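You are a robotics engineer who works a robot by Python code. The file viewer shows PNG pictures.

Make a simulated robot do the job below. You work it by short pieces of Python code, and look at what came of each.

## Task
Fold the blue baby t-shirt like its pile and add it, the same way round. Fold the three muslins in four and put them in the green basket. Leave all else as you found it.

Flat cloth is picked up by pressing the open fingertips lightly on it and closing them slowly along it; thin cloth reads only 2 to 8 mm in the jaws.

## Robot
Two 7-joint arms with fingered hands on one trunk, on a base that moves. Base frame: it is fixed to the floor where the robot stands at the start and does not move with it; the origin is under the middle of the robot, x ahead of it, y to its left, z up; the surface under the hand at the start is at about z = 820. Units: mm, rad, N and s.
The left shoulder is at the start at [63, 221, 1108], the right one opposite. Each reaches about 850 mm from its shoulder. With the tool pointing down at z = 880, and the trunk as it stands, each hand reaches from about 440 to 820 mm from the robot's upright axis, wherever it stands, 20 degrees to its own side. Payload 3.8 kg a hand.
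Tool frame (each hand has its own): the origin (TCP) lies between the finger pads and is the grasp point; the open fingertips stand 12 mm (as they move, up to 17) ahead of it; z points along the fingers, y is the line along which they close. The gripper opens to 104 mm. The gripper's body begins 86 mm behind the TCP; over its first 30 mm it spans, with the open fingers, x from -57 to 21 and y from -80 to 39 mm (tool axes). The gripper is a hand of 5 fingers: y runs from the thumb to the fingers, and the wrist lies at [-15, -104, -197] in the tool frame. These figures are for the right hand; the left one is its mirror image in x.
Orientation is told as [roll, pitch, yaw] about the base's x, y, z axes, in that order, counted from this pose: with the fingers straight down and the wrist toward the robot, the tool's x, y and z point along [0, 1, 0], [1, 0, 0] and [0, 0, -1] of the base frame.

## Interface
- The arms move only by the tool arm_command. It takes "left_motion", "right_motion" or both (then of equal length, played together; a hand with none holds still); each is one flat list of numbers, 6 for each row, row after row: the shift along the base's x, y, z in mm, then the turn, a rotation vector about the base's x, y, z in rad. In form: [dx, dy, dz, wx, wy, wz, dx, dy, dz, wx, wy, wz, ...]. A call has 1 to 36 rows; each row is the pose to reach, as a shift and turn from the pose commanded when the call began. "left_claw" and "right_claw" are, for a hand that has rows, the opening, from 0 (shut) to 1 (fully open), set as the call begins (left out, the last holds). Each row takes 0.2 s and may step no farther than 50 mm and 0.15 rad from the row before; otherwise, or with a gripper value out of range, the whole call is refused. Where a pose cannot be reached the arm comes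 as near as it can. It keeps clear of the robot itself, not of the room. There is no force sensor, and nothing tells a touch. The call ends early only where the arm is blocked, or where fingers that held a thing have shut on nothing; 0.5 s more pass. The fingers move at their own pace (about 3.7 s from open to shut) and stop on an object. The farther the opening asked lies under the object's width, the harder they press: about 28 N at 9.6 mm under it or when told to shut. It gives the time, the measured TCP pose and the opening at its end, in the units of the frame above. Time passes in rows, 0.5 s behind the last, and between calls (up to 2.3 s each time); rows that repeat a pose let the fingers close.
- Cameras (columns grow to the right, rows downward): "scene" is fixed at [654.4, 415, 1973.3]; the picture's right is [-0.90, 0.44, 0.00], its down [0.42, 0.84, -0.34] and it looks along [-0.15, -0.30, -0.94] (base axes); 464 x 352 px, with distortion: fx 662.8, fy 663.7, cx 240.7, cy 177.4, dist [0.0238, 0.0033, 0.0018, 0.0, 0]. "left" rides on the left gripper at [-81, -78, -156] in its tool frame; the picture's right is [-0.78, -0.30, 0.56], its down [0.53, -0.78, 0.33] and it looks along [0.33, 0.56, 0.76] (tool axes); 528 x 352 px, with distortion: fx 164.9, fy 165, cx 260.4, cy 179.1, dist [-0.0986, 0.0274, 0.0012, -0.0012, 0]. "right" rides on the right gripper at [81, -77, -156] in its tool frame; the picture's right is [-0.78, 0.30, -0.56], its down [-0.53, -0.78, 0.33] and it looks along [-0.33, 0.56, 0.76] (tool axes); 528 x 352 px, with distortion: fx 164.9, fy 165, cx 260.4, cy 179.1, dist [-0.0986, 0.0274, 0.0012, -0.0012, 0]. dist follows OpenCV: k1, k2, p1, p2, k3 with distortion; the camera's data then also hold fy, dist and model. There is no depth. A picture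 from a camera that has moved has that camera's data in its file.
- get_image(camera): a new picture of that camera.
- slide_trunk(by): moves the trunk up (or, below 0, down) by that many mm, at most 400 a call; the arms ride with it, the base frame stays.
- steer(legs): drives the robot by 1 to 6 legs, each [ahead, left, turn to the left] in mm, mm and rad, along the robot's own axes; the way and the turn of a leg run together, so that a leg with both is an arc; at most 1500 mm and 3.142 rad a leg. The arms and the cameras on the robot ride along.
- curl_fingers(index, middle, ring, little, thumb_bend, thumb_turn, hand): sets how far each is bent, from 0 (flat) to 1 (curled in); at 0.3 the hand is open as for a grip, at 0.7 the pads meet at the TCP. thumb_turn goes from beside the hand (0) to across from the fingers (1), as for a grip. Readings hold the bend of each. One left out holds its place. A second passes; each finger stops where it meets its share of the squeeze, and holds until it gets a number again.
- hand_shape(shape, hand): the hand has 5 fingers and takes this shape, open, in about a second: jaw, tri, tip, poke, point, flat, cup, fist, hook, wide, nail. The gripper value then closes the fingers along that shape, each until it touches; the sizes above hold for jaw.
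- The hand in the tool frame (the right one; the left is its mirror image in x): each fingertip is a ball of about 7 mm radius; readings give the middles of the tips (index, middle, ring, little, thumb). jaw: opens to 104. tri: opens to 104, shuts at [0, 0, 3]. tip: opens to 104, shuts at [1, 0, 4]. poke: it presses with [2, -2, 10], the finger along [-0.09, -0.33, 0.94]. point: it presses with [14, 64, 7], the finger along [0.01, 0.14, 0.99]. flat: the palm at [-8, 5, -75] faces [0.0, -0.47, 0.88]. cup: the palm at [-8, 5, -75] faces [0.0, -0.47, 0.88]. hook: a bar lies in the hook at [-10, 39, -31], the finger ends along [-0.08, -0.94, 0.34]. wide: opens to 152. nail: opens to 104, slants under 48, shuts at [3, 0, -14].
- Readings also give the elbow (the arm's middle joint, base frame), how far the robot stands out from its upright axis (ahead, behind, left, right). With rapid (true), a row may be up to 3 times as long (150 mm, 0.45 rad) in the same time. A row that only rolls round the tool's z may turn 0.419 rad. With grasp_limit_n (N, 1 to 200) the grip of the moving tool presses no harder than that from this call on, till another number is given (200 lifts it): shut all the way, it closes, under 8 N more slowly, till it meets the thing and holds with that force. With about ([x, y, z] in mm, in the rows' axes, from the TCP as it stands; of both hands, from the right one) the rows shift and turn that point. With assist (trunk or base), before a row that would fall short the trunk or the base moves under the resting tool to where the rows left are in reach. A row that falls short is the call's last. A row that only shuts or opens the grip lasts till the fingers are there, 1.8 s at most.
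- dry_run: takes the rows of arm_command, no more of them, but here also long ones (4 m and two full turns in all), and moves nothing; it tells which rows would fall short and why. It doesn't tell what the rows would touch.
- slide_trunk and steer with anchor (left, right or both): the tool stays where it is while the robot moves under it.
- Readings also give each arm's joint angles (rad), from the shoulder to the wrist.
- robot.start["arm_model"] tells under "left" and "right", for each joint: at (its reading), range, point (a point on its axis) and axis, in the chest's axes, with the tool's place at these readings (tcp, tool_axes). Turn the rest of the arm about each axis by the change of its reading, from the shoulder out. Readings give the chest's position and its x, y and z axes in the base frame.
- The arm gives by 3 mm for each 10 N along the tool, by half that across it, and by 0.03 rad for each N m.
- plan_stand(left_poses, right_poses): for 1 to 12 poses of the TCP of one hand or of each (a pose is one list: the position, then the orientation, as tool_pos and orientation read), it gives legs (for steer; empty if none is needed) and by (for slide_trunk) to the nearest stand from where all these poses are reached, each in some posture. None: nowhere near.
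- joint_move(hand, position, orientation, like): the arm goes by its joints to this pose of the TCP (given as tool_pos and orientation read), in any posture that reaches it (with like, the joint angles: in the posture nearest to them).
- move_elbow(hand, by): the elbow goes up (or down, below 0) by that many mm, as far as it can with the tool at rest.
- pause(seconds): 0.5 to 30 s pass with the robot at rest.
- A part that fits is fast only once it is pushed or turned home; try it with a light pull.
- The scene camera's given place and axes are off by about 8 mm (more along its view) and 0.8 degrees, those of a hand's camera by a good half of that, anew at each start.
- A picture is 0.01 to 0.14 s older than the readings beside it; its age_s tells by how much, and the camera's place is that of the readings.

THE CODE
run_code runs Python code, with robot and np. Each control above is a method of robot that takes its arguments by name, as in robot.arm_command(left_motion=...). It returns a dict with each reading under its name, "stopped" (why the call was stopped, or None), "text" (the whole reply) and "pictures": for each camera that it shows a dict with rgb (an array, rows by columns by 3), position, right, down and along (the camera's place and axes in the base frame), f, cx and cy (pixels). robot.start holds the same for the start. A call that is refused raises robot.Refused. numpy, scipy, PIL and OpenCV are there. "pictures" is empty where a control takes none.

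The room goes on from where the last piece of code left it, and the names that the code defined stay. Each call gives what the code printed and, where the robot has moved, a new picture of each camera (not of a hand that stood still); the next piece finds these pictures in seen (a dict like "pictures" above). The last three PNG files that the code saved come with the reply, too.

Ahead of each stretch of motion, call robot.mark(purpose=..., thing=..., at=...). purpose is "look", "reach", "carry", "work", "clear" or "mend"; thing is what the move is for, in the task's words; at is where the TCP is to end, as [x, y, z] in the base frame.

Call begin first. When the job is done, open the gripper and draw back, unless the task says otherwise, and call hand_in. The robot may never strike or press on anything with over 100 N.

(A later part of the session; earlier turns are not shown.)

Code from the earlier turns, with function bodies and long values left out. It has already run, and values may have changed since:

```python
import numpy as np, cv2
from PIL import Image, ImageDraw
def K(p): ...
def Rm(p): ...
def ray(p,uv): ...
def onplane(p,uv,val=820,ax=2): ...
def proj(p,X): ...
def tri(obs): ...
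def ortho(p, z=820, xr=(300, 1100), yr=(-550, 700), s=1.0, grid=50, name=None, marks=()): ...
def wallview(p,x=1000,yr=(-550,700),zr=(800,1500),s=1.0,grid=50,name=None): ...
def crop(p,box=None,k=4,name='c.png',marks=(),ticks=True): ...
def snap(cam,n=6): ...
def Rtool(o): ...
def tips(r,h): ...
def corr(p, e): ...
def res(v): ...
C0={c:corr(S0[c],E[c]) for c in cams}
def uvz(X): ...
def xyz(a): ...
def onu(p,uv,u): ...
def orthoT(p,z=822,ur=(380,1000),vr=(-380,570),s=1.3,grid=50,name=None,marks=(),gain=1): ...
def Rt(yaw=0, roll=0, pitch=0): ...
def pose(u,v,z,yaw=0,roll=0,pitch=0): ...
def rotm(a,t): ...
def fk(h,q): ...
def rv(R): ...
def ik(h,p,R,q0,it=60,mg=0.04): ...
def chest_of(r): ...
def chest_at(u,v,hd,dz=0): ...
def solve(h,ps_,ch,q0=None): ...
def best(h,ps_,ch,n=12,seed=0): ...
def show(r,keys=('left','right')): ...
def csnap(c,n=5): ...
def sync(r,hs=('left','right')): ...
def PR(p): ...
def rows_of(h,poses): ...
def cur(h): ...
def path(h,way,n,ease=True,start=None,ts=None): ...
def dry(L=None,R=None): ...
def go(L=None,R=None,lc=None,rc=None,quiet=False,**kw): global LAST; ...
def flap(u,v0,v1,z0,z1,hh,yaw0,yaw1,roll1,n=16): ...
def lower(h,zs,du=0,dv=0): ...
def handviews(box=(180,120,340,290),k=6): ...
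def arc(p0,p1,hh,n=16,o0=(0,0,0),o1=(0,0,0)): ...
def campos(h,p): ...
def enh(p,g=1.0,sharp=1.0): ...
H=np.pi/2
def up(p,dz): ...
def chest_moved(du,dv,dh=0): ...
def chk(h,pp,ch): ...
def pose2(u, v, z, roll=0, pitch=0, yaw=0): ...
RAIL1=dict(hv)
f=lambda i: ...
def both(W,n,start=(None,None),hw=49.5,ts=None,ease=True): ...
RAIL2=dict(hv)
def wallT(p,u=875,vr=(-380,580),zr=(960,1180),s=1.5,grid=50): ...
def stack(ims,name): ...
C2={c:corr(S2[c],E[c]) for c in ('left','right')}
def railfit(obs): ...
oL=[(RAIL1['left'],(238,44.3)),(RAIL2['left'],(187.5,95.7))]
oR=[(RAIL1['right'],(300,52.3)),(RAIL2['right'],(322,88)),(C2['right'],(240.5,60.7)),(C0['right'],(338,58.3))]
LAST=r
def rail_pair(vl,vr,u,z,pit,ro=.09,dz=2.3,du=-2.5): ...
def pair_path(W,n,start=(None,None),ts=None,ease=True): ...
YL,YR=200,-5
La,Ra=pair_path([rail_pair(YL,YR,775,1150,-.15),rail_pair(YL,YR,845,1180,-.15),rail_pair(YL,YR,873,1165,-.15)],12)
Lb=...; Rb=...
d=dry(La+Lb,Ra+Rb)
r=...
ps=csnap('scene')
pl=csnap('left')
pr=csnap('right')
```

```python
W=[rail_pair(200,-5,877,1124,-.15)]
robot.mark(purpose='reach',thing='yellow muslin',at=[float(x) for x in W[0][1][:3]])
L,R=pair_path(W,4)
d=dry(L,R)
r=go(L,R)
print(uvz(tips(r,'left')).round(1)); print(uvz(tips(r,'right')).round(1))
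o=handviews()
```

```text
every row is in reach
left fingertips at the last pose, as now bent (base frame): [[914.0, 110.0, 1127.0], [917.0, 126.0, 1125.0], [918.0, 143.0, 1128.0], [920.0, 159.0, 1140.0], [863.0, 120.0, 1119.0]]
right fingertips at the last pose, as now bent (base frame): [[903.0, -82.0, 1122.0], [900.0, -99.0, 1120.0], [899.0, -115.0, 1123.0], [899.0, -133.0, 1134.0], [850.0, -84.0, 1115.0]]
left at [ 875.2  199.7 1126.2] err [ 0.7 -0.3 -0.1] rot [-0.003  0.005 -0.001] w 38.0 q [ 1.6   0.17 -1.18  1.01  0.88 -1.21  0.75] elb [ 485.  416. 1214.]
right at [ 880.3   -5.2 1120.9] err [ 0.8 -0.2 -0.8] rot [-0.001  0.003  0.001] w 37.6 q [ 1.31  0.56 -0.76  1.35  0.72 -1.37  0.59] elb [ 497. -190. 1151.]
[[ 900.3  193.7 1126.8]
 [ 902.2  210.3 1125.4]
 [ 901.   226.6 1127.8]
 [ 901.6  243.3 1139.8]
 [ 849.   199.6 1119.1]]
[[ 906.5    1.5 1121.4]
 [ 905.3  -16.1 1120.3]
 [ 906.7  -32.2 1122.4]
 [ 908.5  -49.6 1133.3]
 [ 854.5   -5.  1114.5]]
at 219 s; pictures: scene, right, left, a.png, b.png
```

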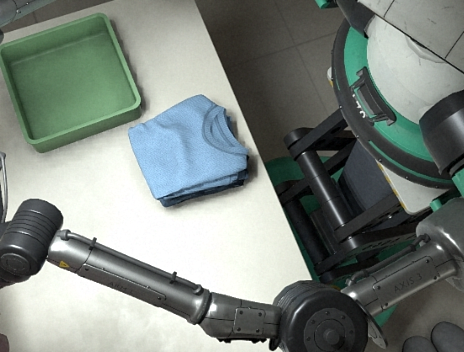

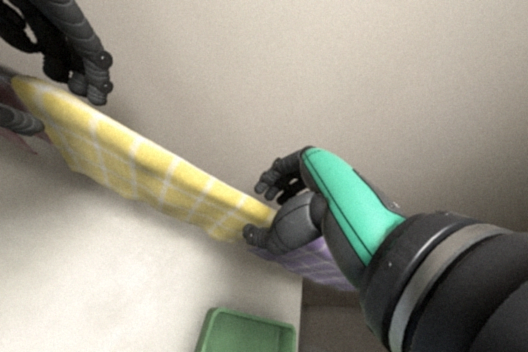

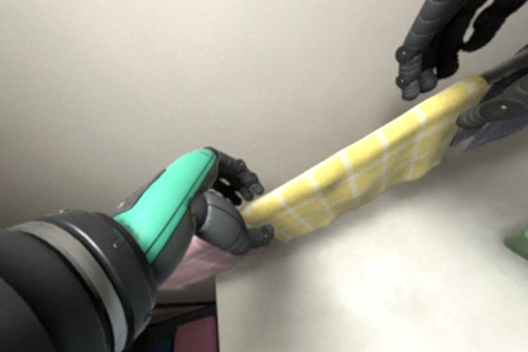

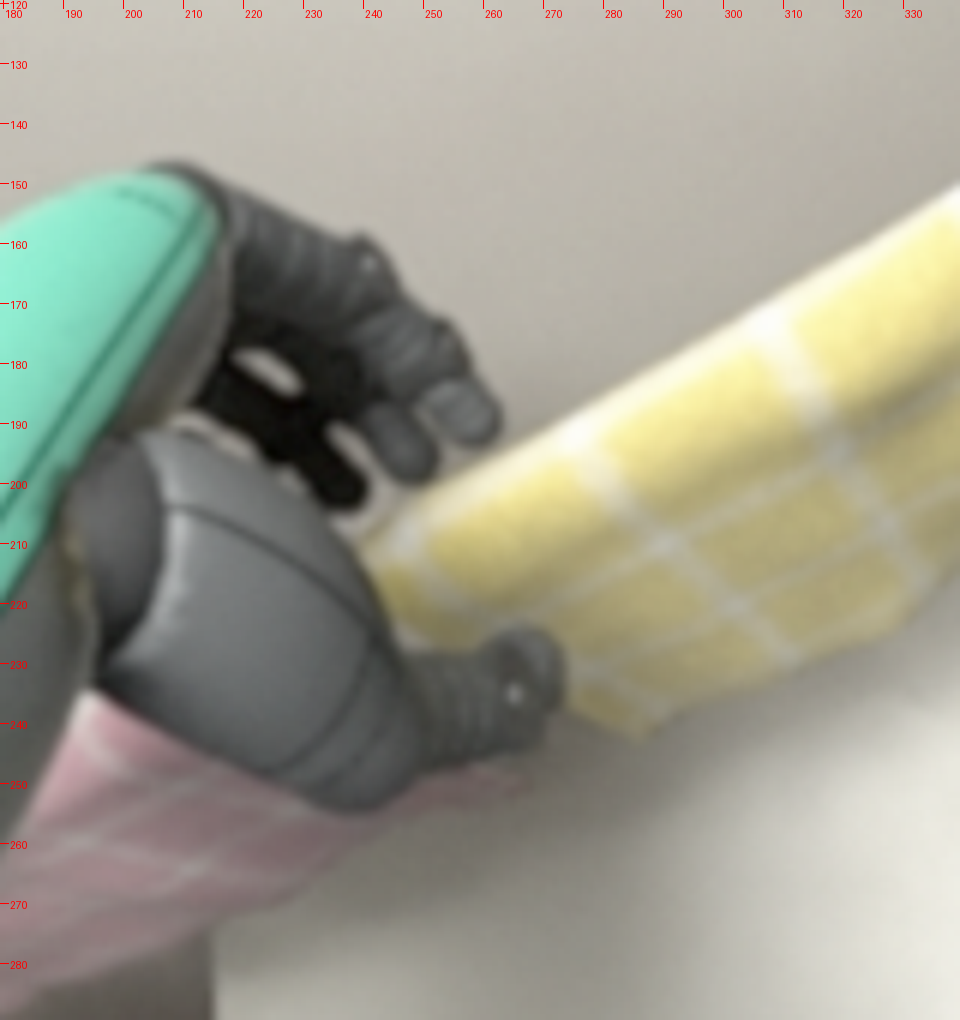

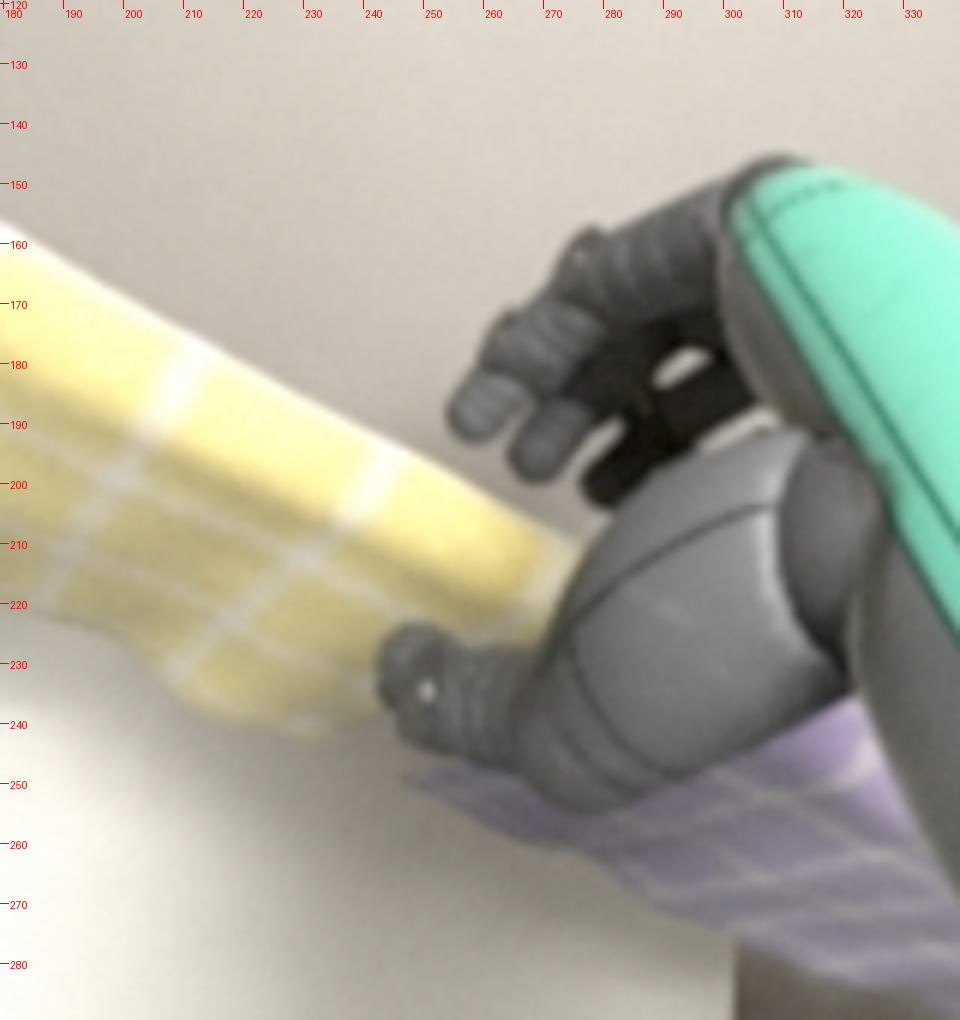

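```python
r=go([cur('left')],[cur('right')],lc=0,rc=0,grasp_limit_n=10)
print(r['time_s'])
print(uvz(tips(r,'left')).round(1)); print(uvz(tips(r,'right')).round(1))
print(r['left_bend'],r['right_bend'])
o=handviews()
```

```text
left at [ 877.9  199.8 1124.9] err [ 3.4 -0.2 -1.4] rot [-0.003  0.003 -0.002] w 5.1 q [ 1.6   0.17 -1.18  1.01  0.88 -1.2   0.74] elb [ 485.  415. 1215.]
right at [ 882.7   -5.1 1122.1] err [ 3.2 -0.1  0.4] rot [-0.001  0.     0.003] w 1.2 q [ 1.31  0.56 -0.76  1.35  0.72 -1.37  0.59] elb [ 497. -190. 1152.]
221.3
[[ 892.5  193.3 1122.9]
 [ 893.3  209.9 1120.5]
 [ 892.4  226.8 1125. ]
 [ 884.1  244.1 1132.9]
 [ 867.1  199.8 1119. ]]
[[ 892.1    1.9 1118.5]
 [ 894.   -15.2 1116.5]
 [ 892.5  -33.5 1120.1]
 [ 883.   -48.1 1129.9]
 [ 868.5   -4.9 1114.7]]
[0.63, 0.64, 0.65, 0.7, 0.69, 1.0] [0.64, 0.66, 0.69, 0.72, 0.67, 1.0]
at 222 s; pictures: scene, right, left, a.png, b.png
```

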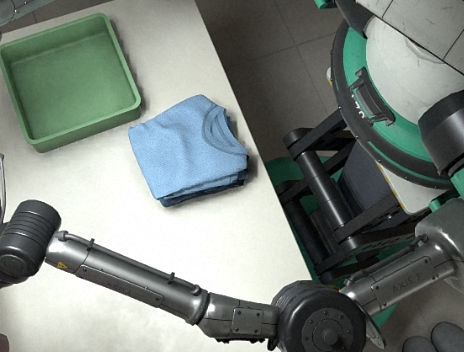

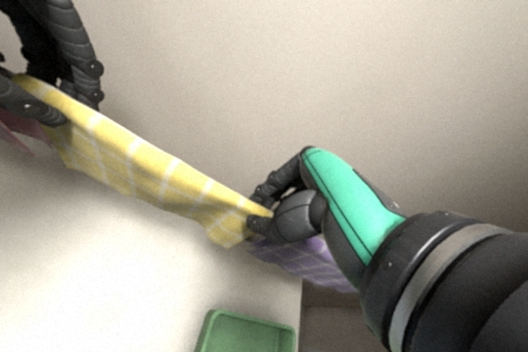

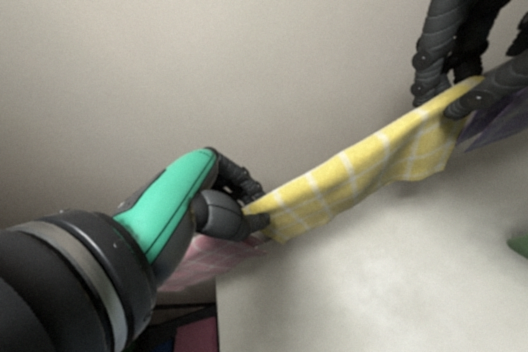

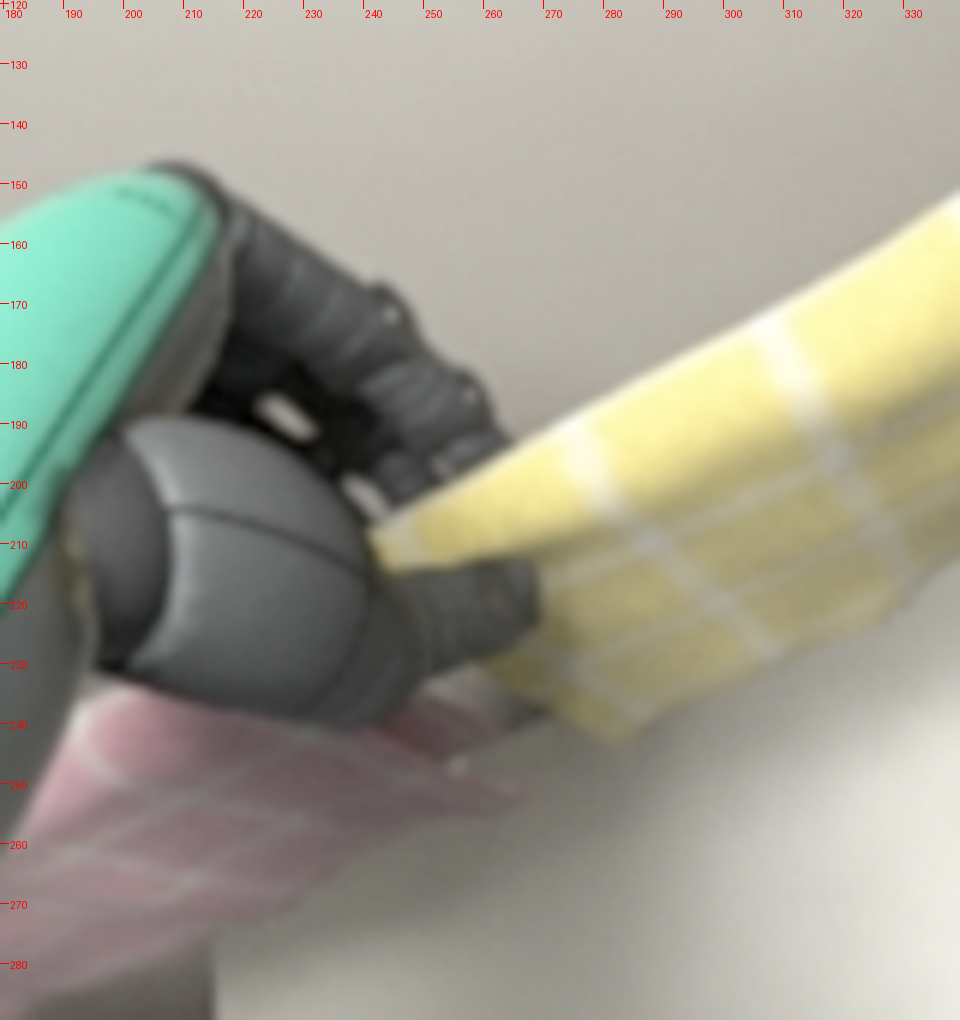

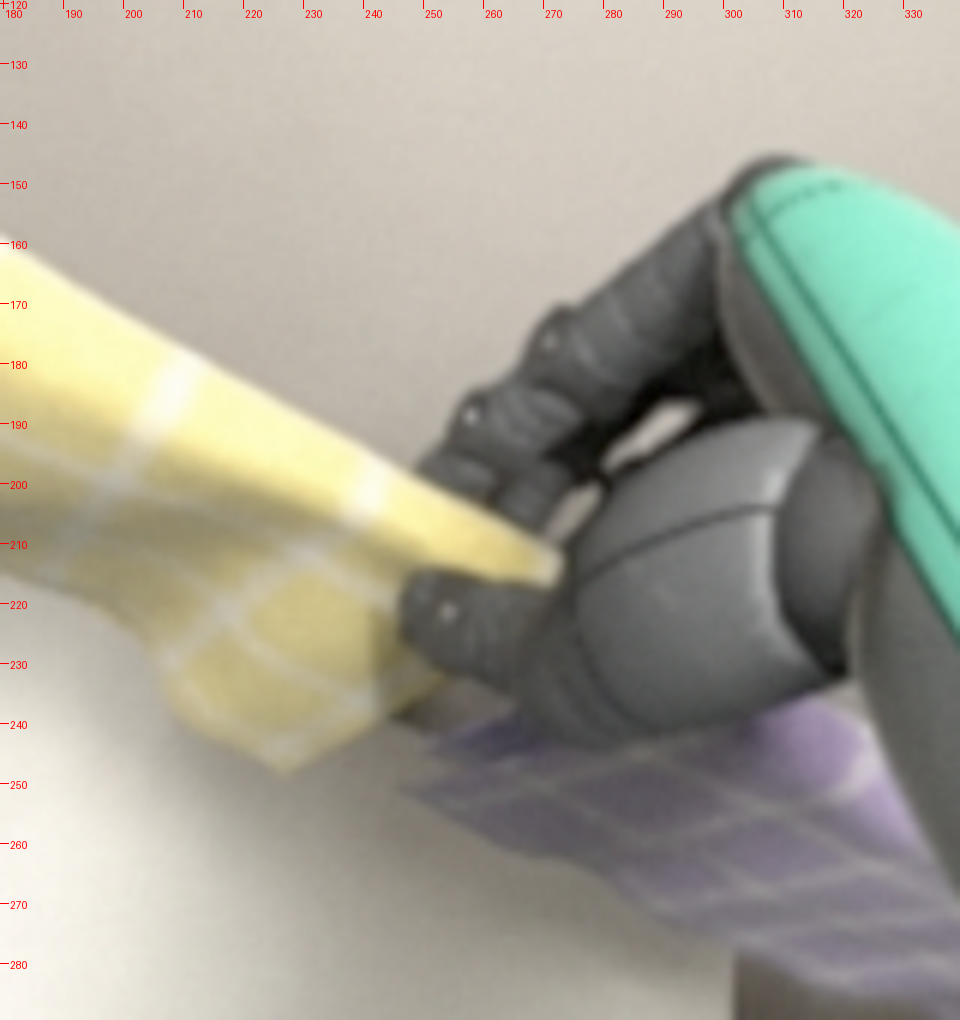

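```python
W=[rail_pair(200,-5,879,1140,-.15),rail_pair(200,-5,878,1165,-.15)]
robot.mark(purpose='carry',thing='yellow muslin',at=[float(x) for x in rail_pair(405,200,612,842,-.55)[1][:3]])
L,R=pair_path(W,9,ts=[.62,1],ease=False)
print([round(uvz(p[:3])[2],1) for p in R])
r=go(L,R)
print(uvz(tips(r,'left')).round(1)); print(uvz(tips(r,'right')).round(1))
print(r['left_bend'],r['right_bend'])
o=handviews()
```

```text
[np.float64(1122.5), np.float64(1124.5), np.float64(1127.5), np.float64(1131.1), np.float64(1135.2), np.float64(1139.7), np.float64(1146.0), np.float64(1153.9), np.float64(1162.7)]
left at [ 876.2  199.4 1166.9] err [ 0.7 -0.6 -0.4] rot [-0.005  0.003 -0.001] w 2.0 q [ 1.69  0.14 -1.17  0.94  0.93 -1.24  0.7 ] elb [ 486.  406. 1239.]
right at [ 880.7   -5.  1162.2] err [ 0.2 -0.  -0.5] rot [-0.001  0.003  0.001] w 0.0 q [ 1.4   0.53 -0.75  1.3   0.74 -1.43  0.56] elb [ 505. -181. 1172.]
[[ 885.2  194.2 1164.7]
 [ 886.2  210.3 1164.3]
 [ 888.6  226.5 1167.5]
 [ 879.6  243.6 1175.8]
 [ 870.1  199.2 1164.4]]
[[ 885.2    2.4 1159.4]
 [ 886.9  -15.3 1158.6]
 [ 887.3  -32.  1160.2]
 [ 880.9  -48.  1170. ]
 [ 870.8   -3.5 1158.1]]
[0.69, 0.7, 0.68, 0.71, 0.71, 1.0] [0.7, 0.71, 0.71, 0.72, 0.68, 1.0]
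at 226 s; pictures: scene, right, left, a.png, b.png
```

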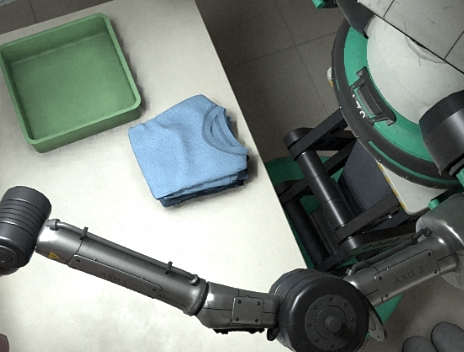

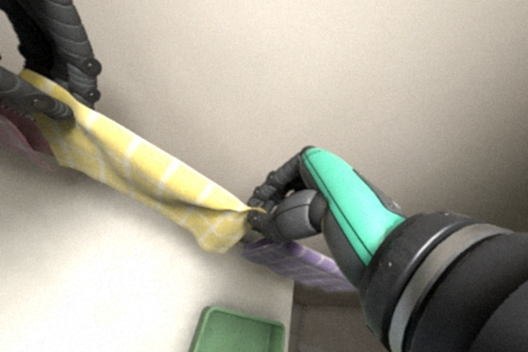

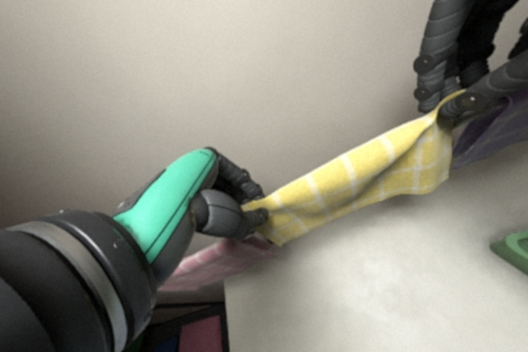

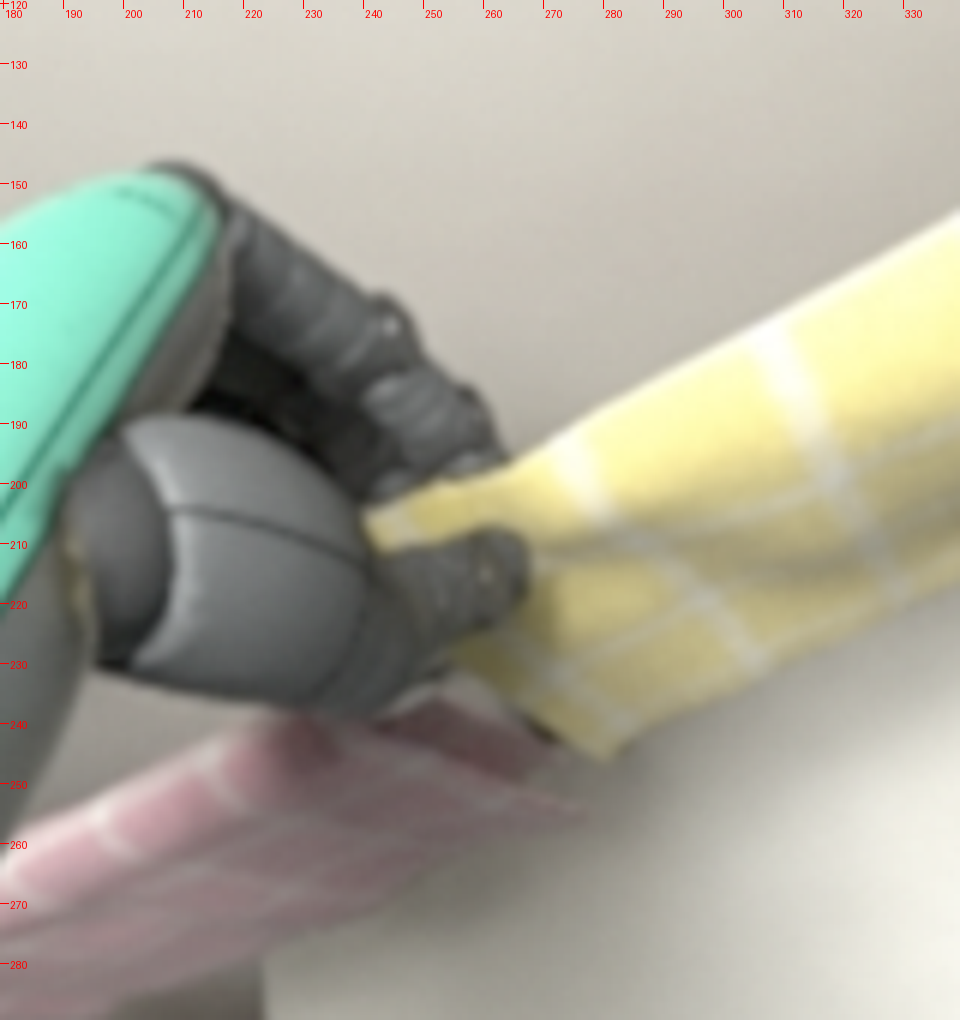

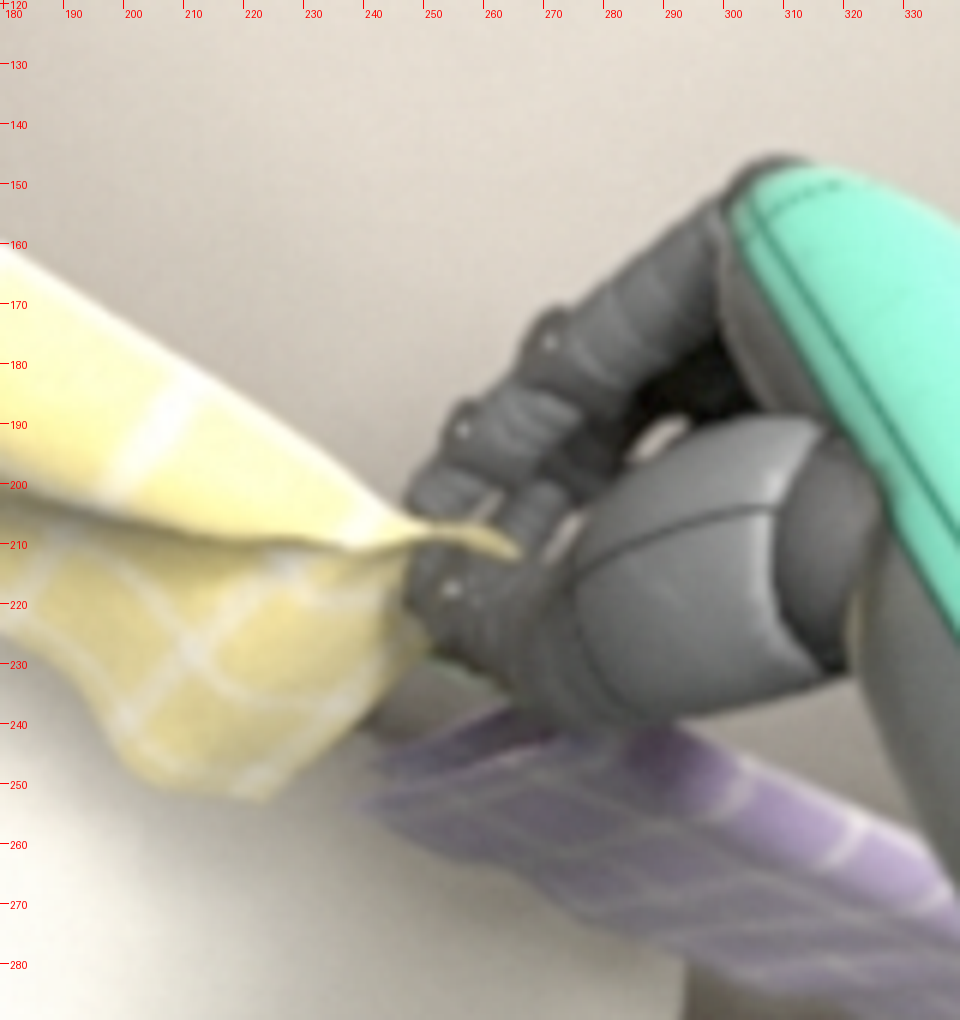

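```python
W=[rail_pair(200,-5,868,1200,-.15),rail_pair(215,10,800,1222,-.2),rail_pair(330,125,765,1130,-.25),rail_pair(405,200,755,985,-.3)]
L,R=pair_path(W,20,ts=[.17,.4,.7,1])
d=dry(L,R)
if 'every row' in d['text']:
    r=go(L,R,grasp_limit_n=200)
    pl=csnap('left');pr=csnap('right')
    crop(pl,(200,60,528,330),4,'a.png');crop(pr,(0,60,328,330),4,'b.png')
```

```text
every row is in reach
left fingertips at the last pose, as now bent (base frame): [[795.0, 326.0, 986.0], [797.0, 343.0, 986.0], [801.0, 359.0, 989.0], [793.0, 376.0, 997.0], [782.0, 334.0, 984.0]]
right fingertips at the last pose, as now bent (base frame): [[779.0, 136.0, 981.0], [779.0, 118.0, 979.0], [777.0, 102.0, 982.0], [768.0, 86.0, 991.0], [765.0, 131.0, 977.0]]
left at [753.7 405.  986.4] err [ 1.2 -0.  -0.9] rot [ 0.001 -0.    -0.002] w 1.5 q [ 1.13  1.06 -1.17  1.88  0.67 -0.84  0.95] elb [ 322.  621. 1144.]
right at [758.2 199.6 982.5] err [ 0.7 -0.4 -0.2] rot [-0.001  0.003  0.003] w 0.0 q [ 1.06  0.37 -1.13  1.74  0.19 -1.42  1.23] elb [ 482. -132. 1069.]
at 231 s; pictures: scene, right, left, a.png, b.png
```

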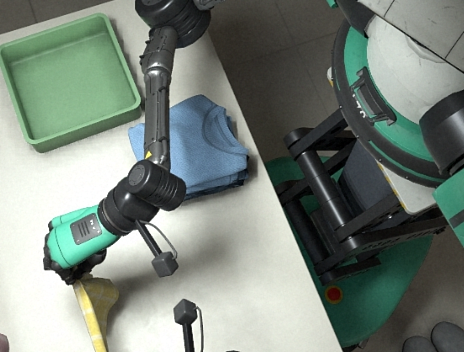

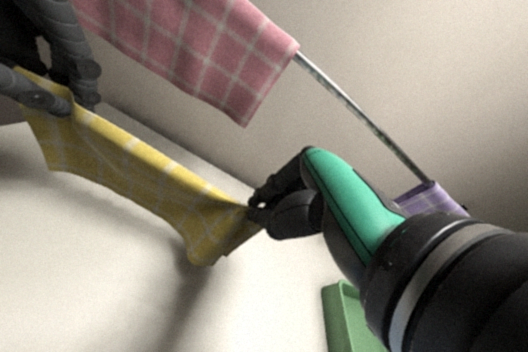

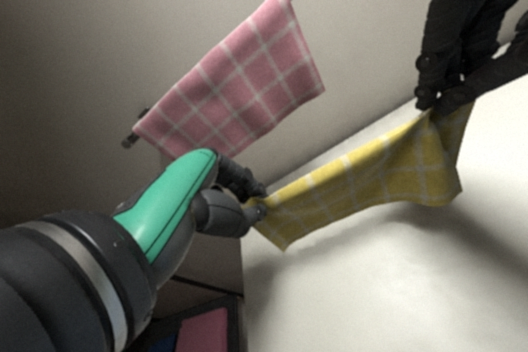

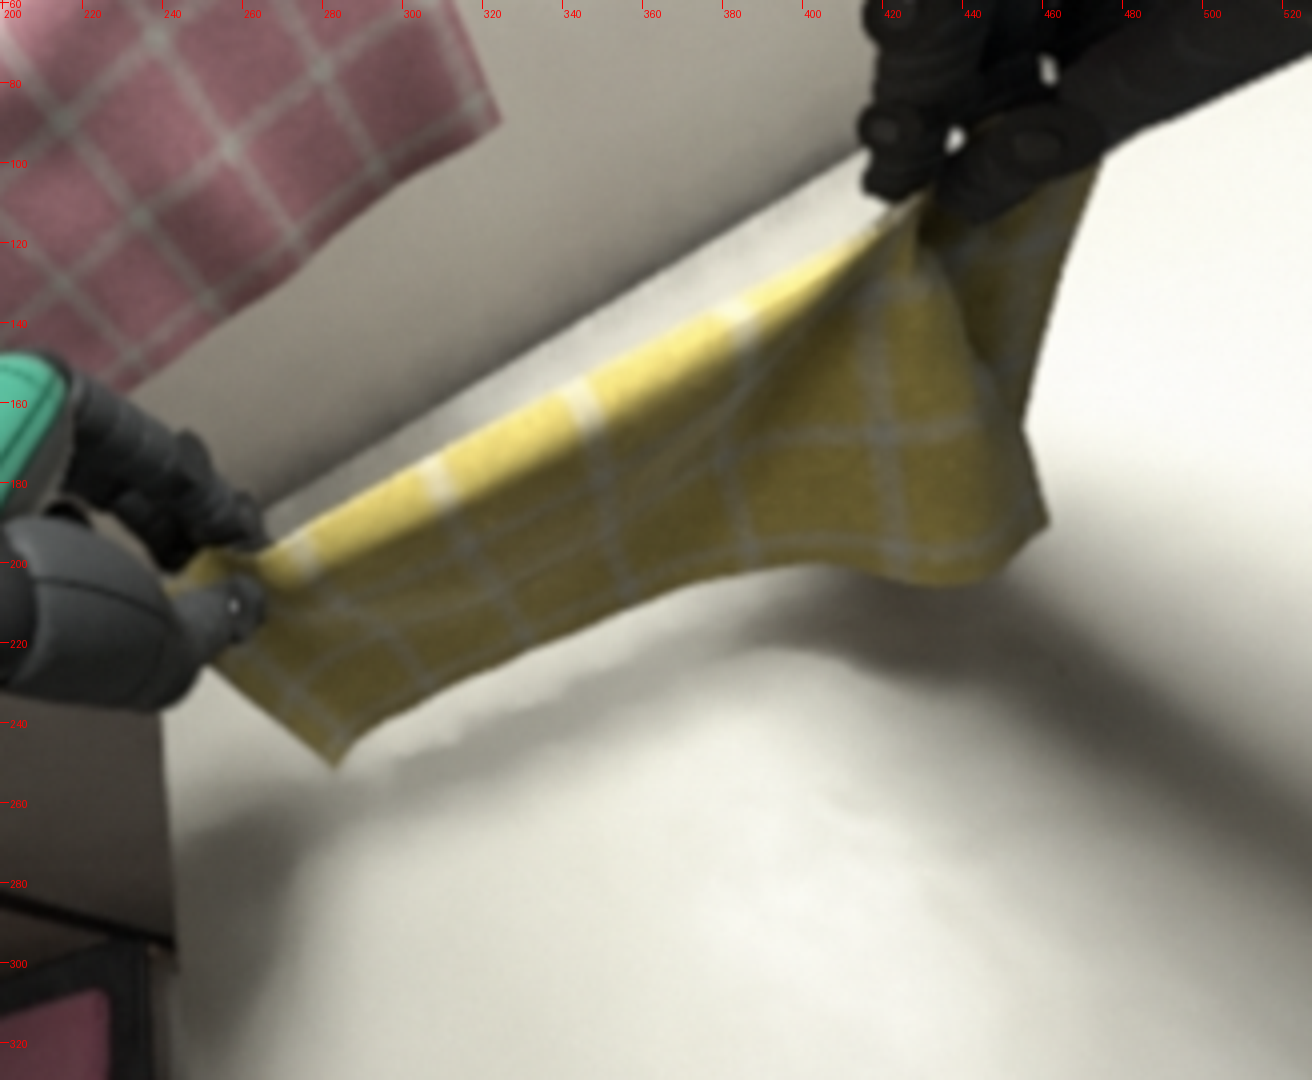

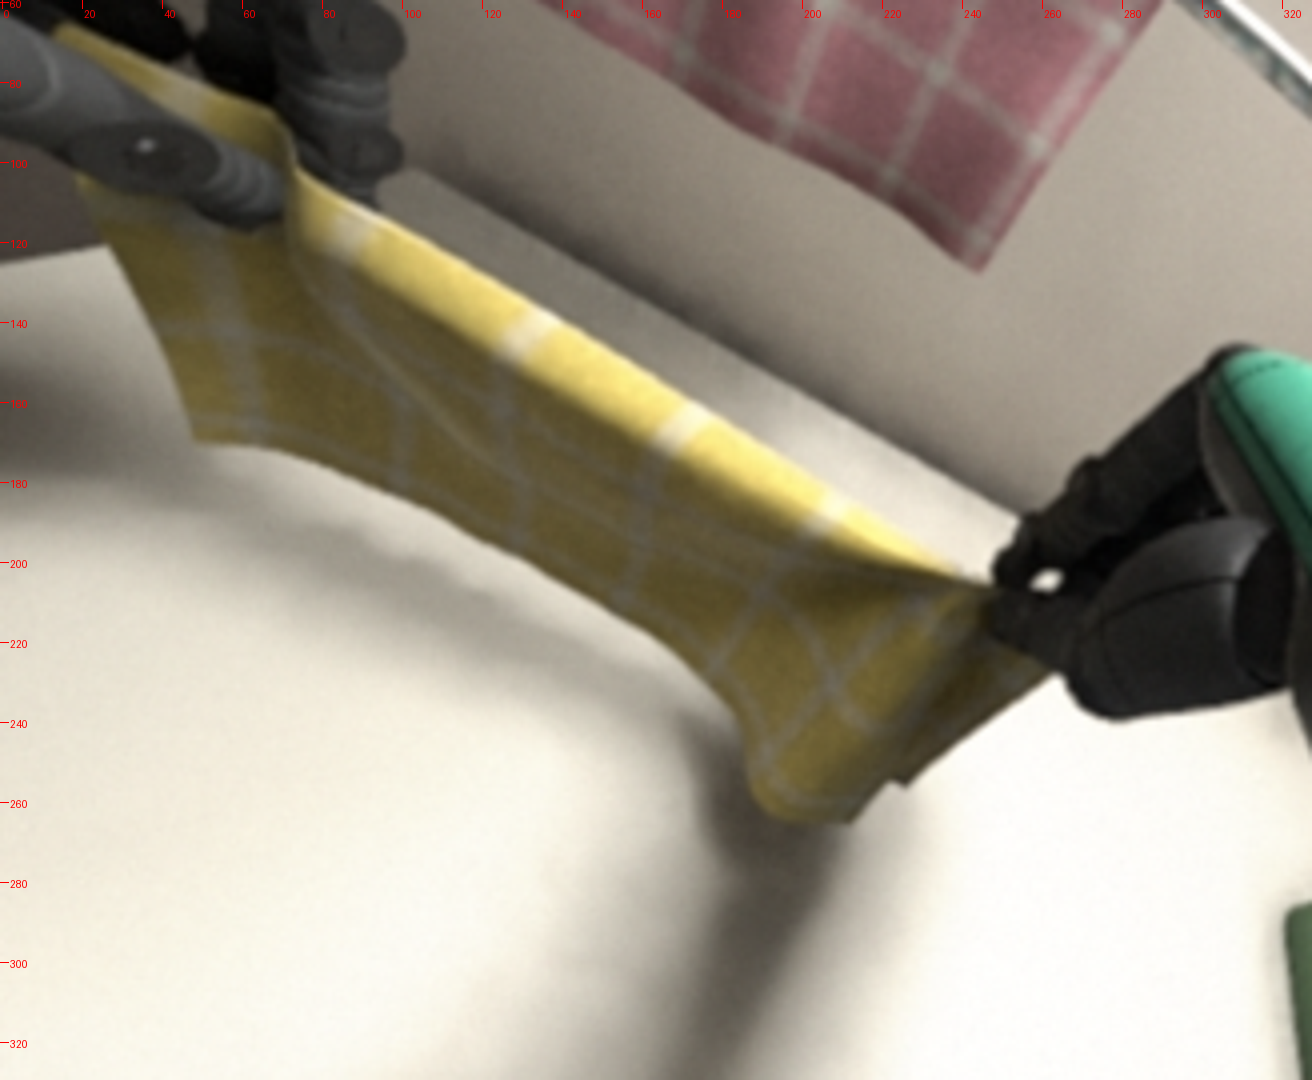

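```python
W=[rail_pair(405,199,742,942,-.32),rail_pair(405,198,690,915,-.37),rail_pair(405,198,642,872,-.43),rail_pair(405,198,604,842,-.47)]
L,R=pair_path(W,14,ts=[.25,.5,.76,1])
d=dry(L,R)
if 'every row' in d['text']:
    r=go(L,R)
    print(uvz(tips(r,'left')).round(1)); print(uvz(tips(r,'right')).round(1))
    pl=csnap('left');pr=csnap('right')
    crop(pl,(200,20,528,290),4,'a.png');crop(pr,(0,20,328,290),4,'b.png')
```

```text
every row is in reach
left fingertips at the last pose, as now bent (base frame): [[644.0, 337.0, 845.0], [646.0, 356.0, 844.0], [639.0, 374.0, 844.0], [640.0, 390.0, 853.0], [635.0, 347.0, 843.0]]
right fingertips at the last pose, as now bent (base frame): [[630.0, 148.0, 838.0], [625.0, 129.0, 837.0], [621.0, 115.0, 839.0], [616.0, 98.0, 847.0], [618.0, 144.0, 835.0]]
left at [602.2 404.  843.6] err [ 0.7 -1.  -0.7] rot [-0.003 -0.002 -0.   ] w 1.5 q [ 0.48  1.32 -1.19  2.18 -0.51 -0.72  1.83] elb [ 220.  646. 1127.]
right at [606.6 197.3 840.1] err [ 0.1 -0.7  0.4] rot [-0.     0.008  0.005] w 0.0 q [ 0.69  0.47 -1.48  1.97 -0.46 -1.48  1.62] elb [ 404. -164.  993.]
[[610.9 394.4 844.5]
 [611.2 413.8 843.7]
 [602.9 431.4 844. ]
 [602.2 447.3 852.5]
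 [600.7 403.7 842.5]]
[[612.5 204.6 838.7]
 [610.6 185.2 837.4]
 [607.  171.6 838.9]
 [604.6 154.3 847.6]
 [600.7 199.7 835.2]]
at 235 s; pictures: scene, right, left, a.png, b.png
```

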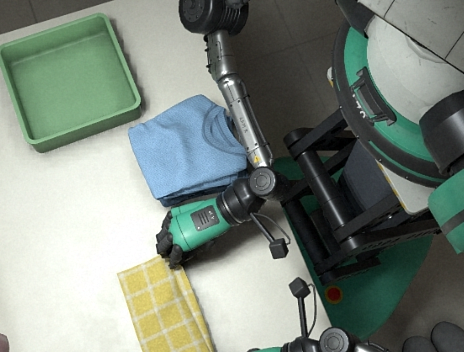

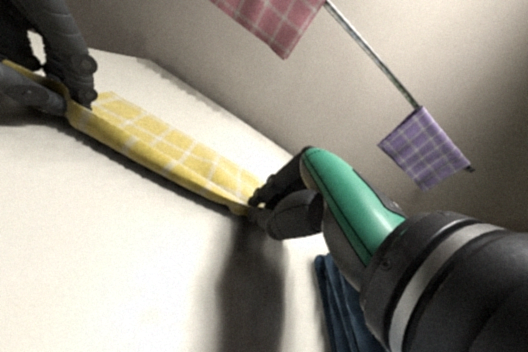

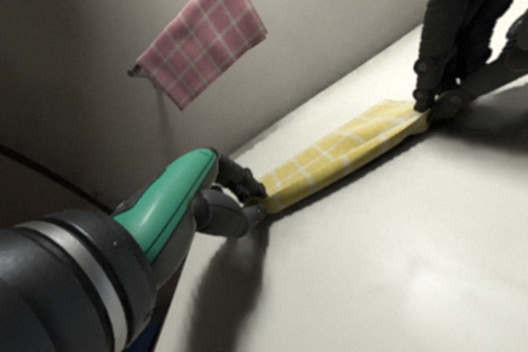

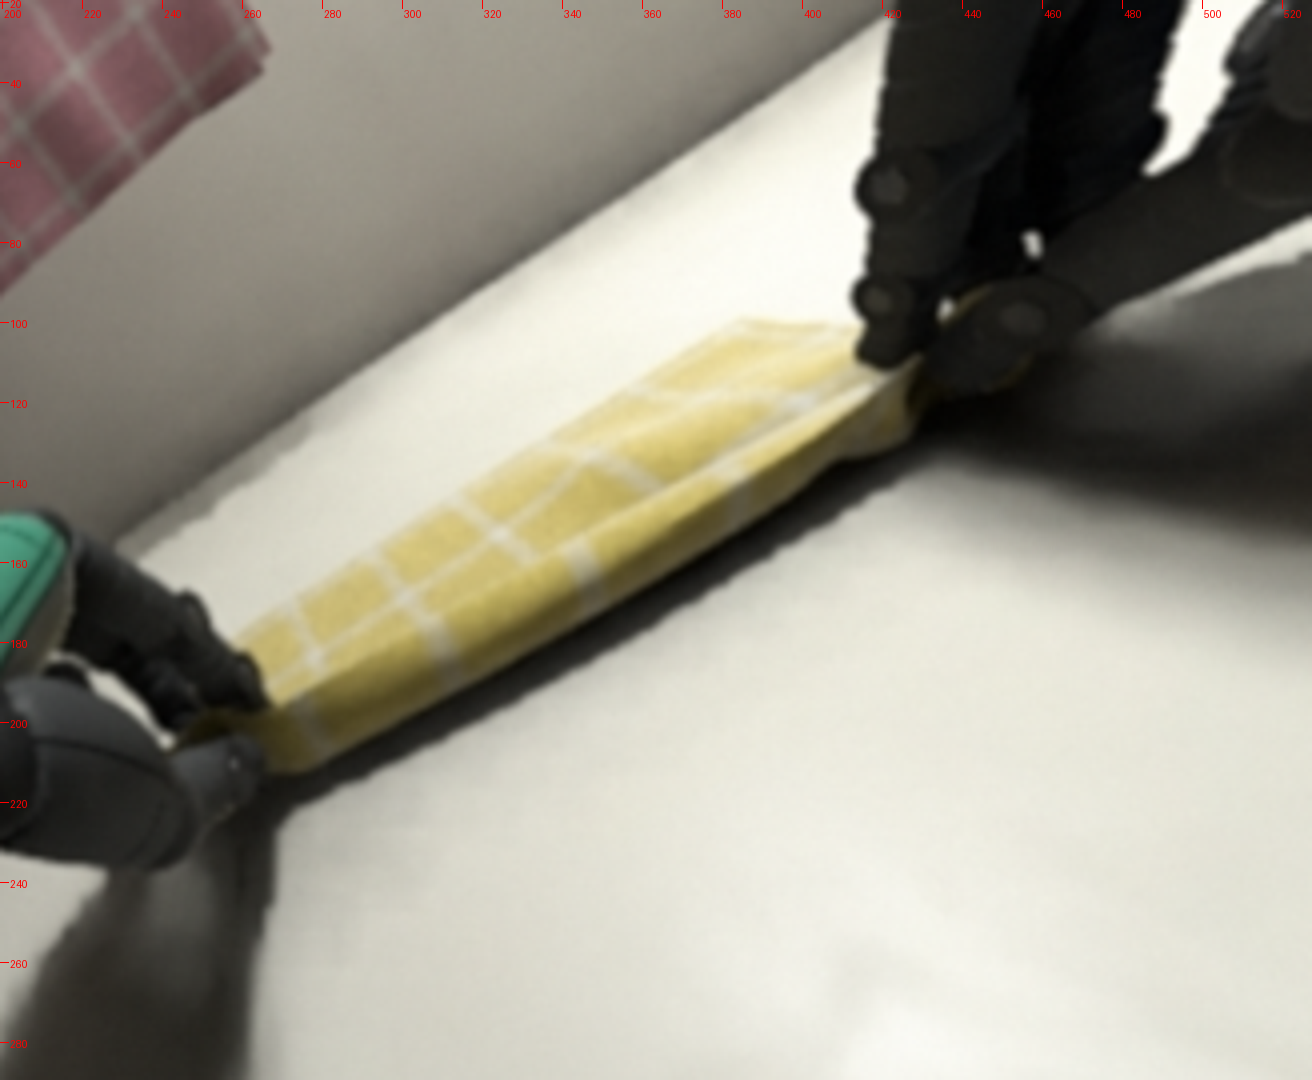

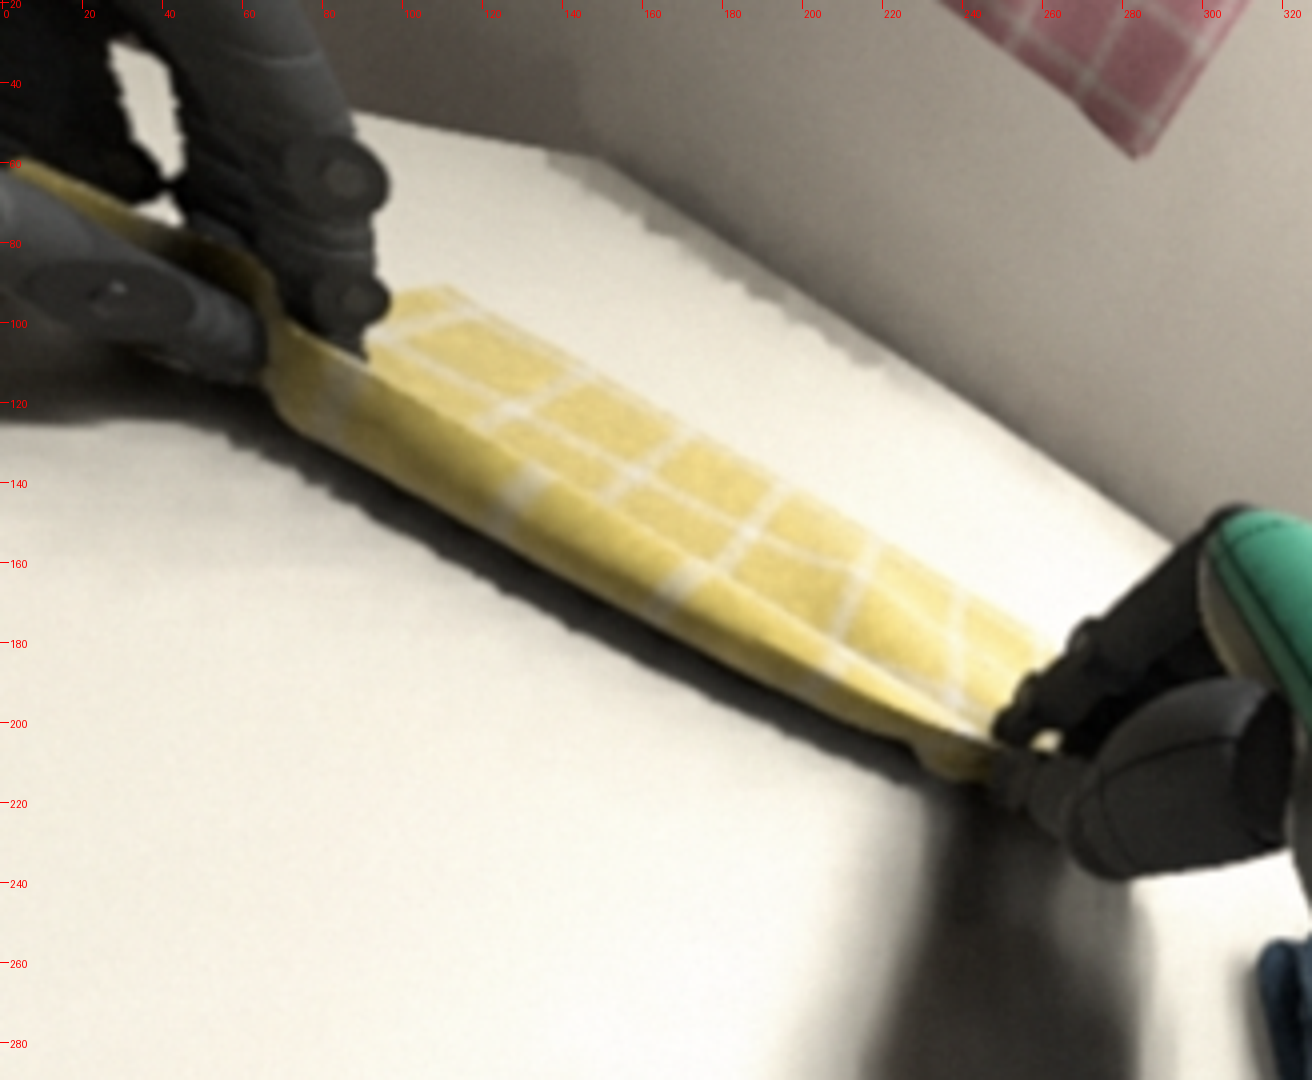

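```python
def mid_pair(un,uf,v,z,rn=-.25,rf=0.,tl=0.,tr=0.,dz=3,yaw=0):
    # left hand near (yaw -90), right hand far (yaw +90); rn, rf: pitch about v (neg = wrist toward robot); tl,tr roll about u (>0 wrist to the right)
    return pose(un,v,z+dz,-H+yaw,tl,rn),pose(uf,v,z-dz,H+yaw,tr,rf)
W=[rail_pair(405,198,590,860,-.45),(pose(600,380,900,-.8,0,-.3),pose(640,220,900,.8,0,-.2)),mid_pair(615,703,302,880),mid_pair(615,703,302,832),mid_pair(615,703,290,1010),mid_pair(641,729,-110,1005),mid_pair(641,729,-125,945),mid_pair(641,729,-240,848)]
d=dry([w[0] for w in W],[w[1] for w in W])
for w in W: print(uvz(campos('left',w[0])).round(0),uvz(campos('right',w[1])).round(0))
```

```text
left hand would fall short: row 8 (row 8: joint 2 at its end (1 is at the shoulder); short by 119.0 mm and 0.0 rad; no clear posture reaches the last pose from here; it does with the base 0.0 mm ahead and -100.0 to the left and the trunk moved by -150.0; with assist the robot looks for a place from which the rows are in reach)
left fingertips at the last pose, as now bent (base frame): [[608.0, -306.0, 845.0], [626.0, -307.0, 851.0], [642.0, -301.0, 860.0], [654.0, -306.0, 873.0], [617.0, -296.0, 850.0]]
right fingertips at the last pose, as now bent (base frame): [[698.0, -301.0, 840.0], [717.0, -306.0, 842.0], [730.0, -309.0, 847.0], [746.0, -309.0, 857.0], [702.0, -313.0, 843.0]]
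[414. 378. 975.] [425. 305. 970.]
[ 410.  419. 1016.] [ 476.  265. 1031.]
[ 461.  424. 1014.] [ 599.  280. 1033.]
[461. 424. 966.] [599. 280. 985.]
[ 462.  412. 1144.] [ 600.  268. 1163.]
[ 525.   16. 1139.] [ 663. -128. 1158.]
[ 526.    1. 1079.] [ 664. -143. 1098.]
[ 537. -113.  982.] [ 674. -257. 1001.]
at 235 s; pictures: scene
```

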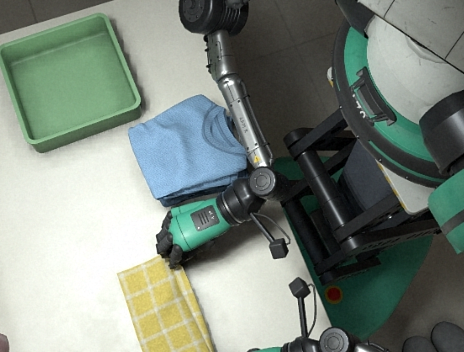

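```python
print(LAST['chest position'],LAST['chest axes'],LAST['trunk travel left (down, up)'],LAST['stands out'])
print(robot.start.get('chest position'),robot.start.get('chest axes'))
import time
tasks={'strip302':mid_pair(615,703,302,832),'bask_hi':mid_pair(641,729,-110,1005),'bask_end':mid_pair(641,729,-240,848),
'purple':rail_pair(-87,-283,879,1124,-.25),'pink':rail_pair(477,283,879,1124,-.25),'far':mid_pair(670,758,100,832)}
t0=time.time()
for dv,dh,dz in [(0,0,0),(0,-.3,0),(-100,0,0),(-100,-.15,0),(-150,-.09,0),(-200,-.09,0),(-150,-.09,-60),(-250,-.09,0)]:
    ch=chest_moved(0,dv,dh); ch=(ch[0]+[0,0,dz],ch[1])
    print(dv,dh,dz,{k:(chk('left',[w[0]],ch)[0],chk('right',[w[1]],ch)[0]) for k,w in tasks.items()},round(time.time()-t0))
    if time.time()-t0>100: break
```

```text
[187.8, 126.4, 1218.1] [[0.9972, -0.0028, -0.0748], [0.0028, 1.0, -0.0001], [0.0748, -0.0001, 0.9972]] [-289.0, 167.0] [480.0, 350.0, 570.0, 380.0]
[24.0, 0.1, 1115.0] [[0.9826, -0.0001, -0.1859], [0.0001, 1.0, -0.0001], [0.1859, 0.0001, 0.9826]]
0 0 0 {'strip302': (0, 0), 'bask_hi': (0, 0), 'bask_end': (119, 0), 'purple': (69, 0), 'pink': (0, 0), 'far': (0, 0)} 0
0 -0.3 0 {'strip302': (0, 21), 'bask_hi': (0, 0), 'bask_end': (14, 28), 'purple': (1, 0), 'pink': (0, 51), 'far': (0, 15)} 1
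-100 0 0 {'strip302': (0, 12), 'bask_hi': (0, 0), 'bask_end': (13, 0), 'purple': (8, 0), 'pink': (0, 30), 'far': (0, 0)} 1
-100 -0.15 0 {'strip302': (0, 41), 'bask_hi': (0, 0), 'bask_end': (0, 0), 'purple': (0, 0), 'pink': (0, 74), 'far': (0, 2)} 1
-150 -0.09 0 {'strip302': (0, 59), 'bask_hi': (0, 0), 'bask_end': (0, 0), 'purple': (0, 0), 'pink': (0, 85), 'far': (0, 7)} 2
-200 -0.09 0 {'strip302': (0, 94), 'bask_hi': (0, 0), 'bask_end': (0, 0), 'purple': (0, 0), 'pink': (0, 115), 'far': (0, 25)} 2
-150 -0.09 -60 {'strip302': (0, 49), 'bask_hi': (0, 0), 'bask_end': (0, 0), 'purple': (0, 0), 'pink': (0, 89), 'far': (0, 0)} 2
-250 -0.09 0 {'strip302': (0, 133), 'bask_hi': (0, 0), 'bask_end': (0, 0), 'purple': (0, 0), 'pink': (24, 148), 'far': (0, 35)} 2
at 235 s; pictures: none, as the robot has not moved
```

```python
ps=csnap('scene')
A=orthoT(ps,824,(540,800),(120,480),s=3,grid=25)
B=orthoT(pl,826,(540,800),(120,480),s=3,grid=25)
C=orthoT(pr,822,(540,800),(120,480),s=3,grid=25)
A.save('a.png');B.save('b.png');C.save('c.png')
```

```text
at 235 s; pictures: a.png, b.png, c.png
```

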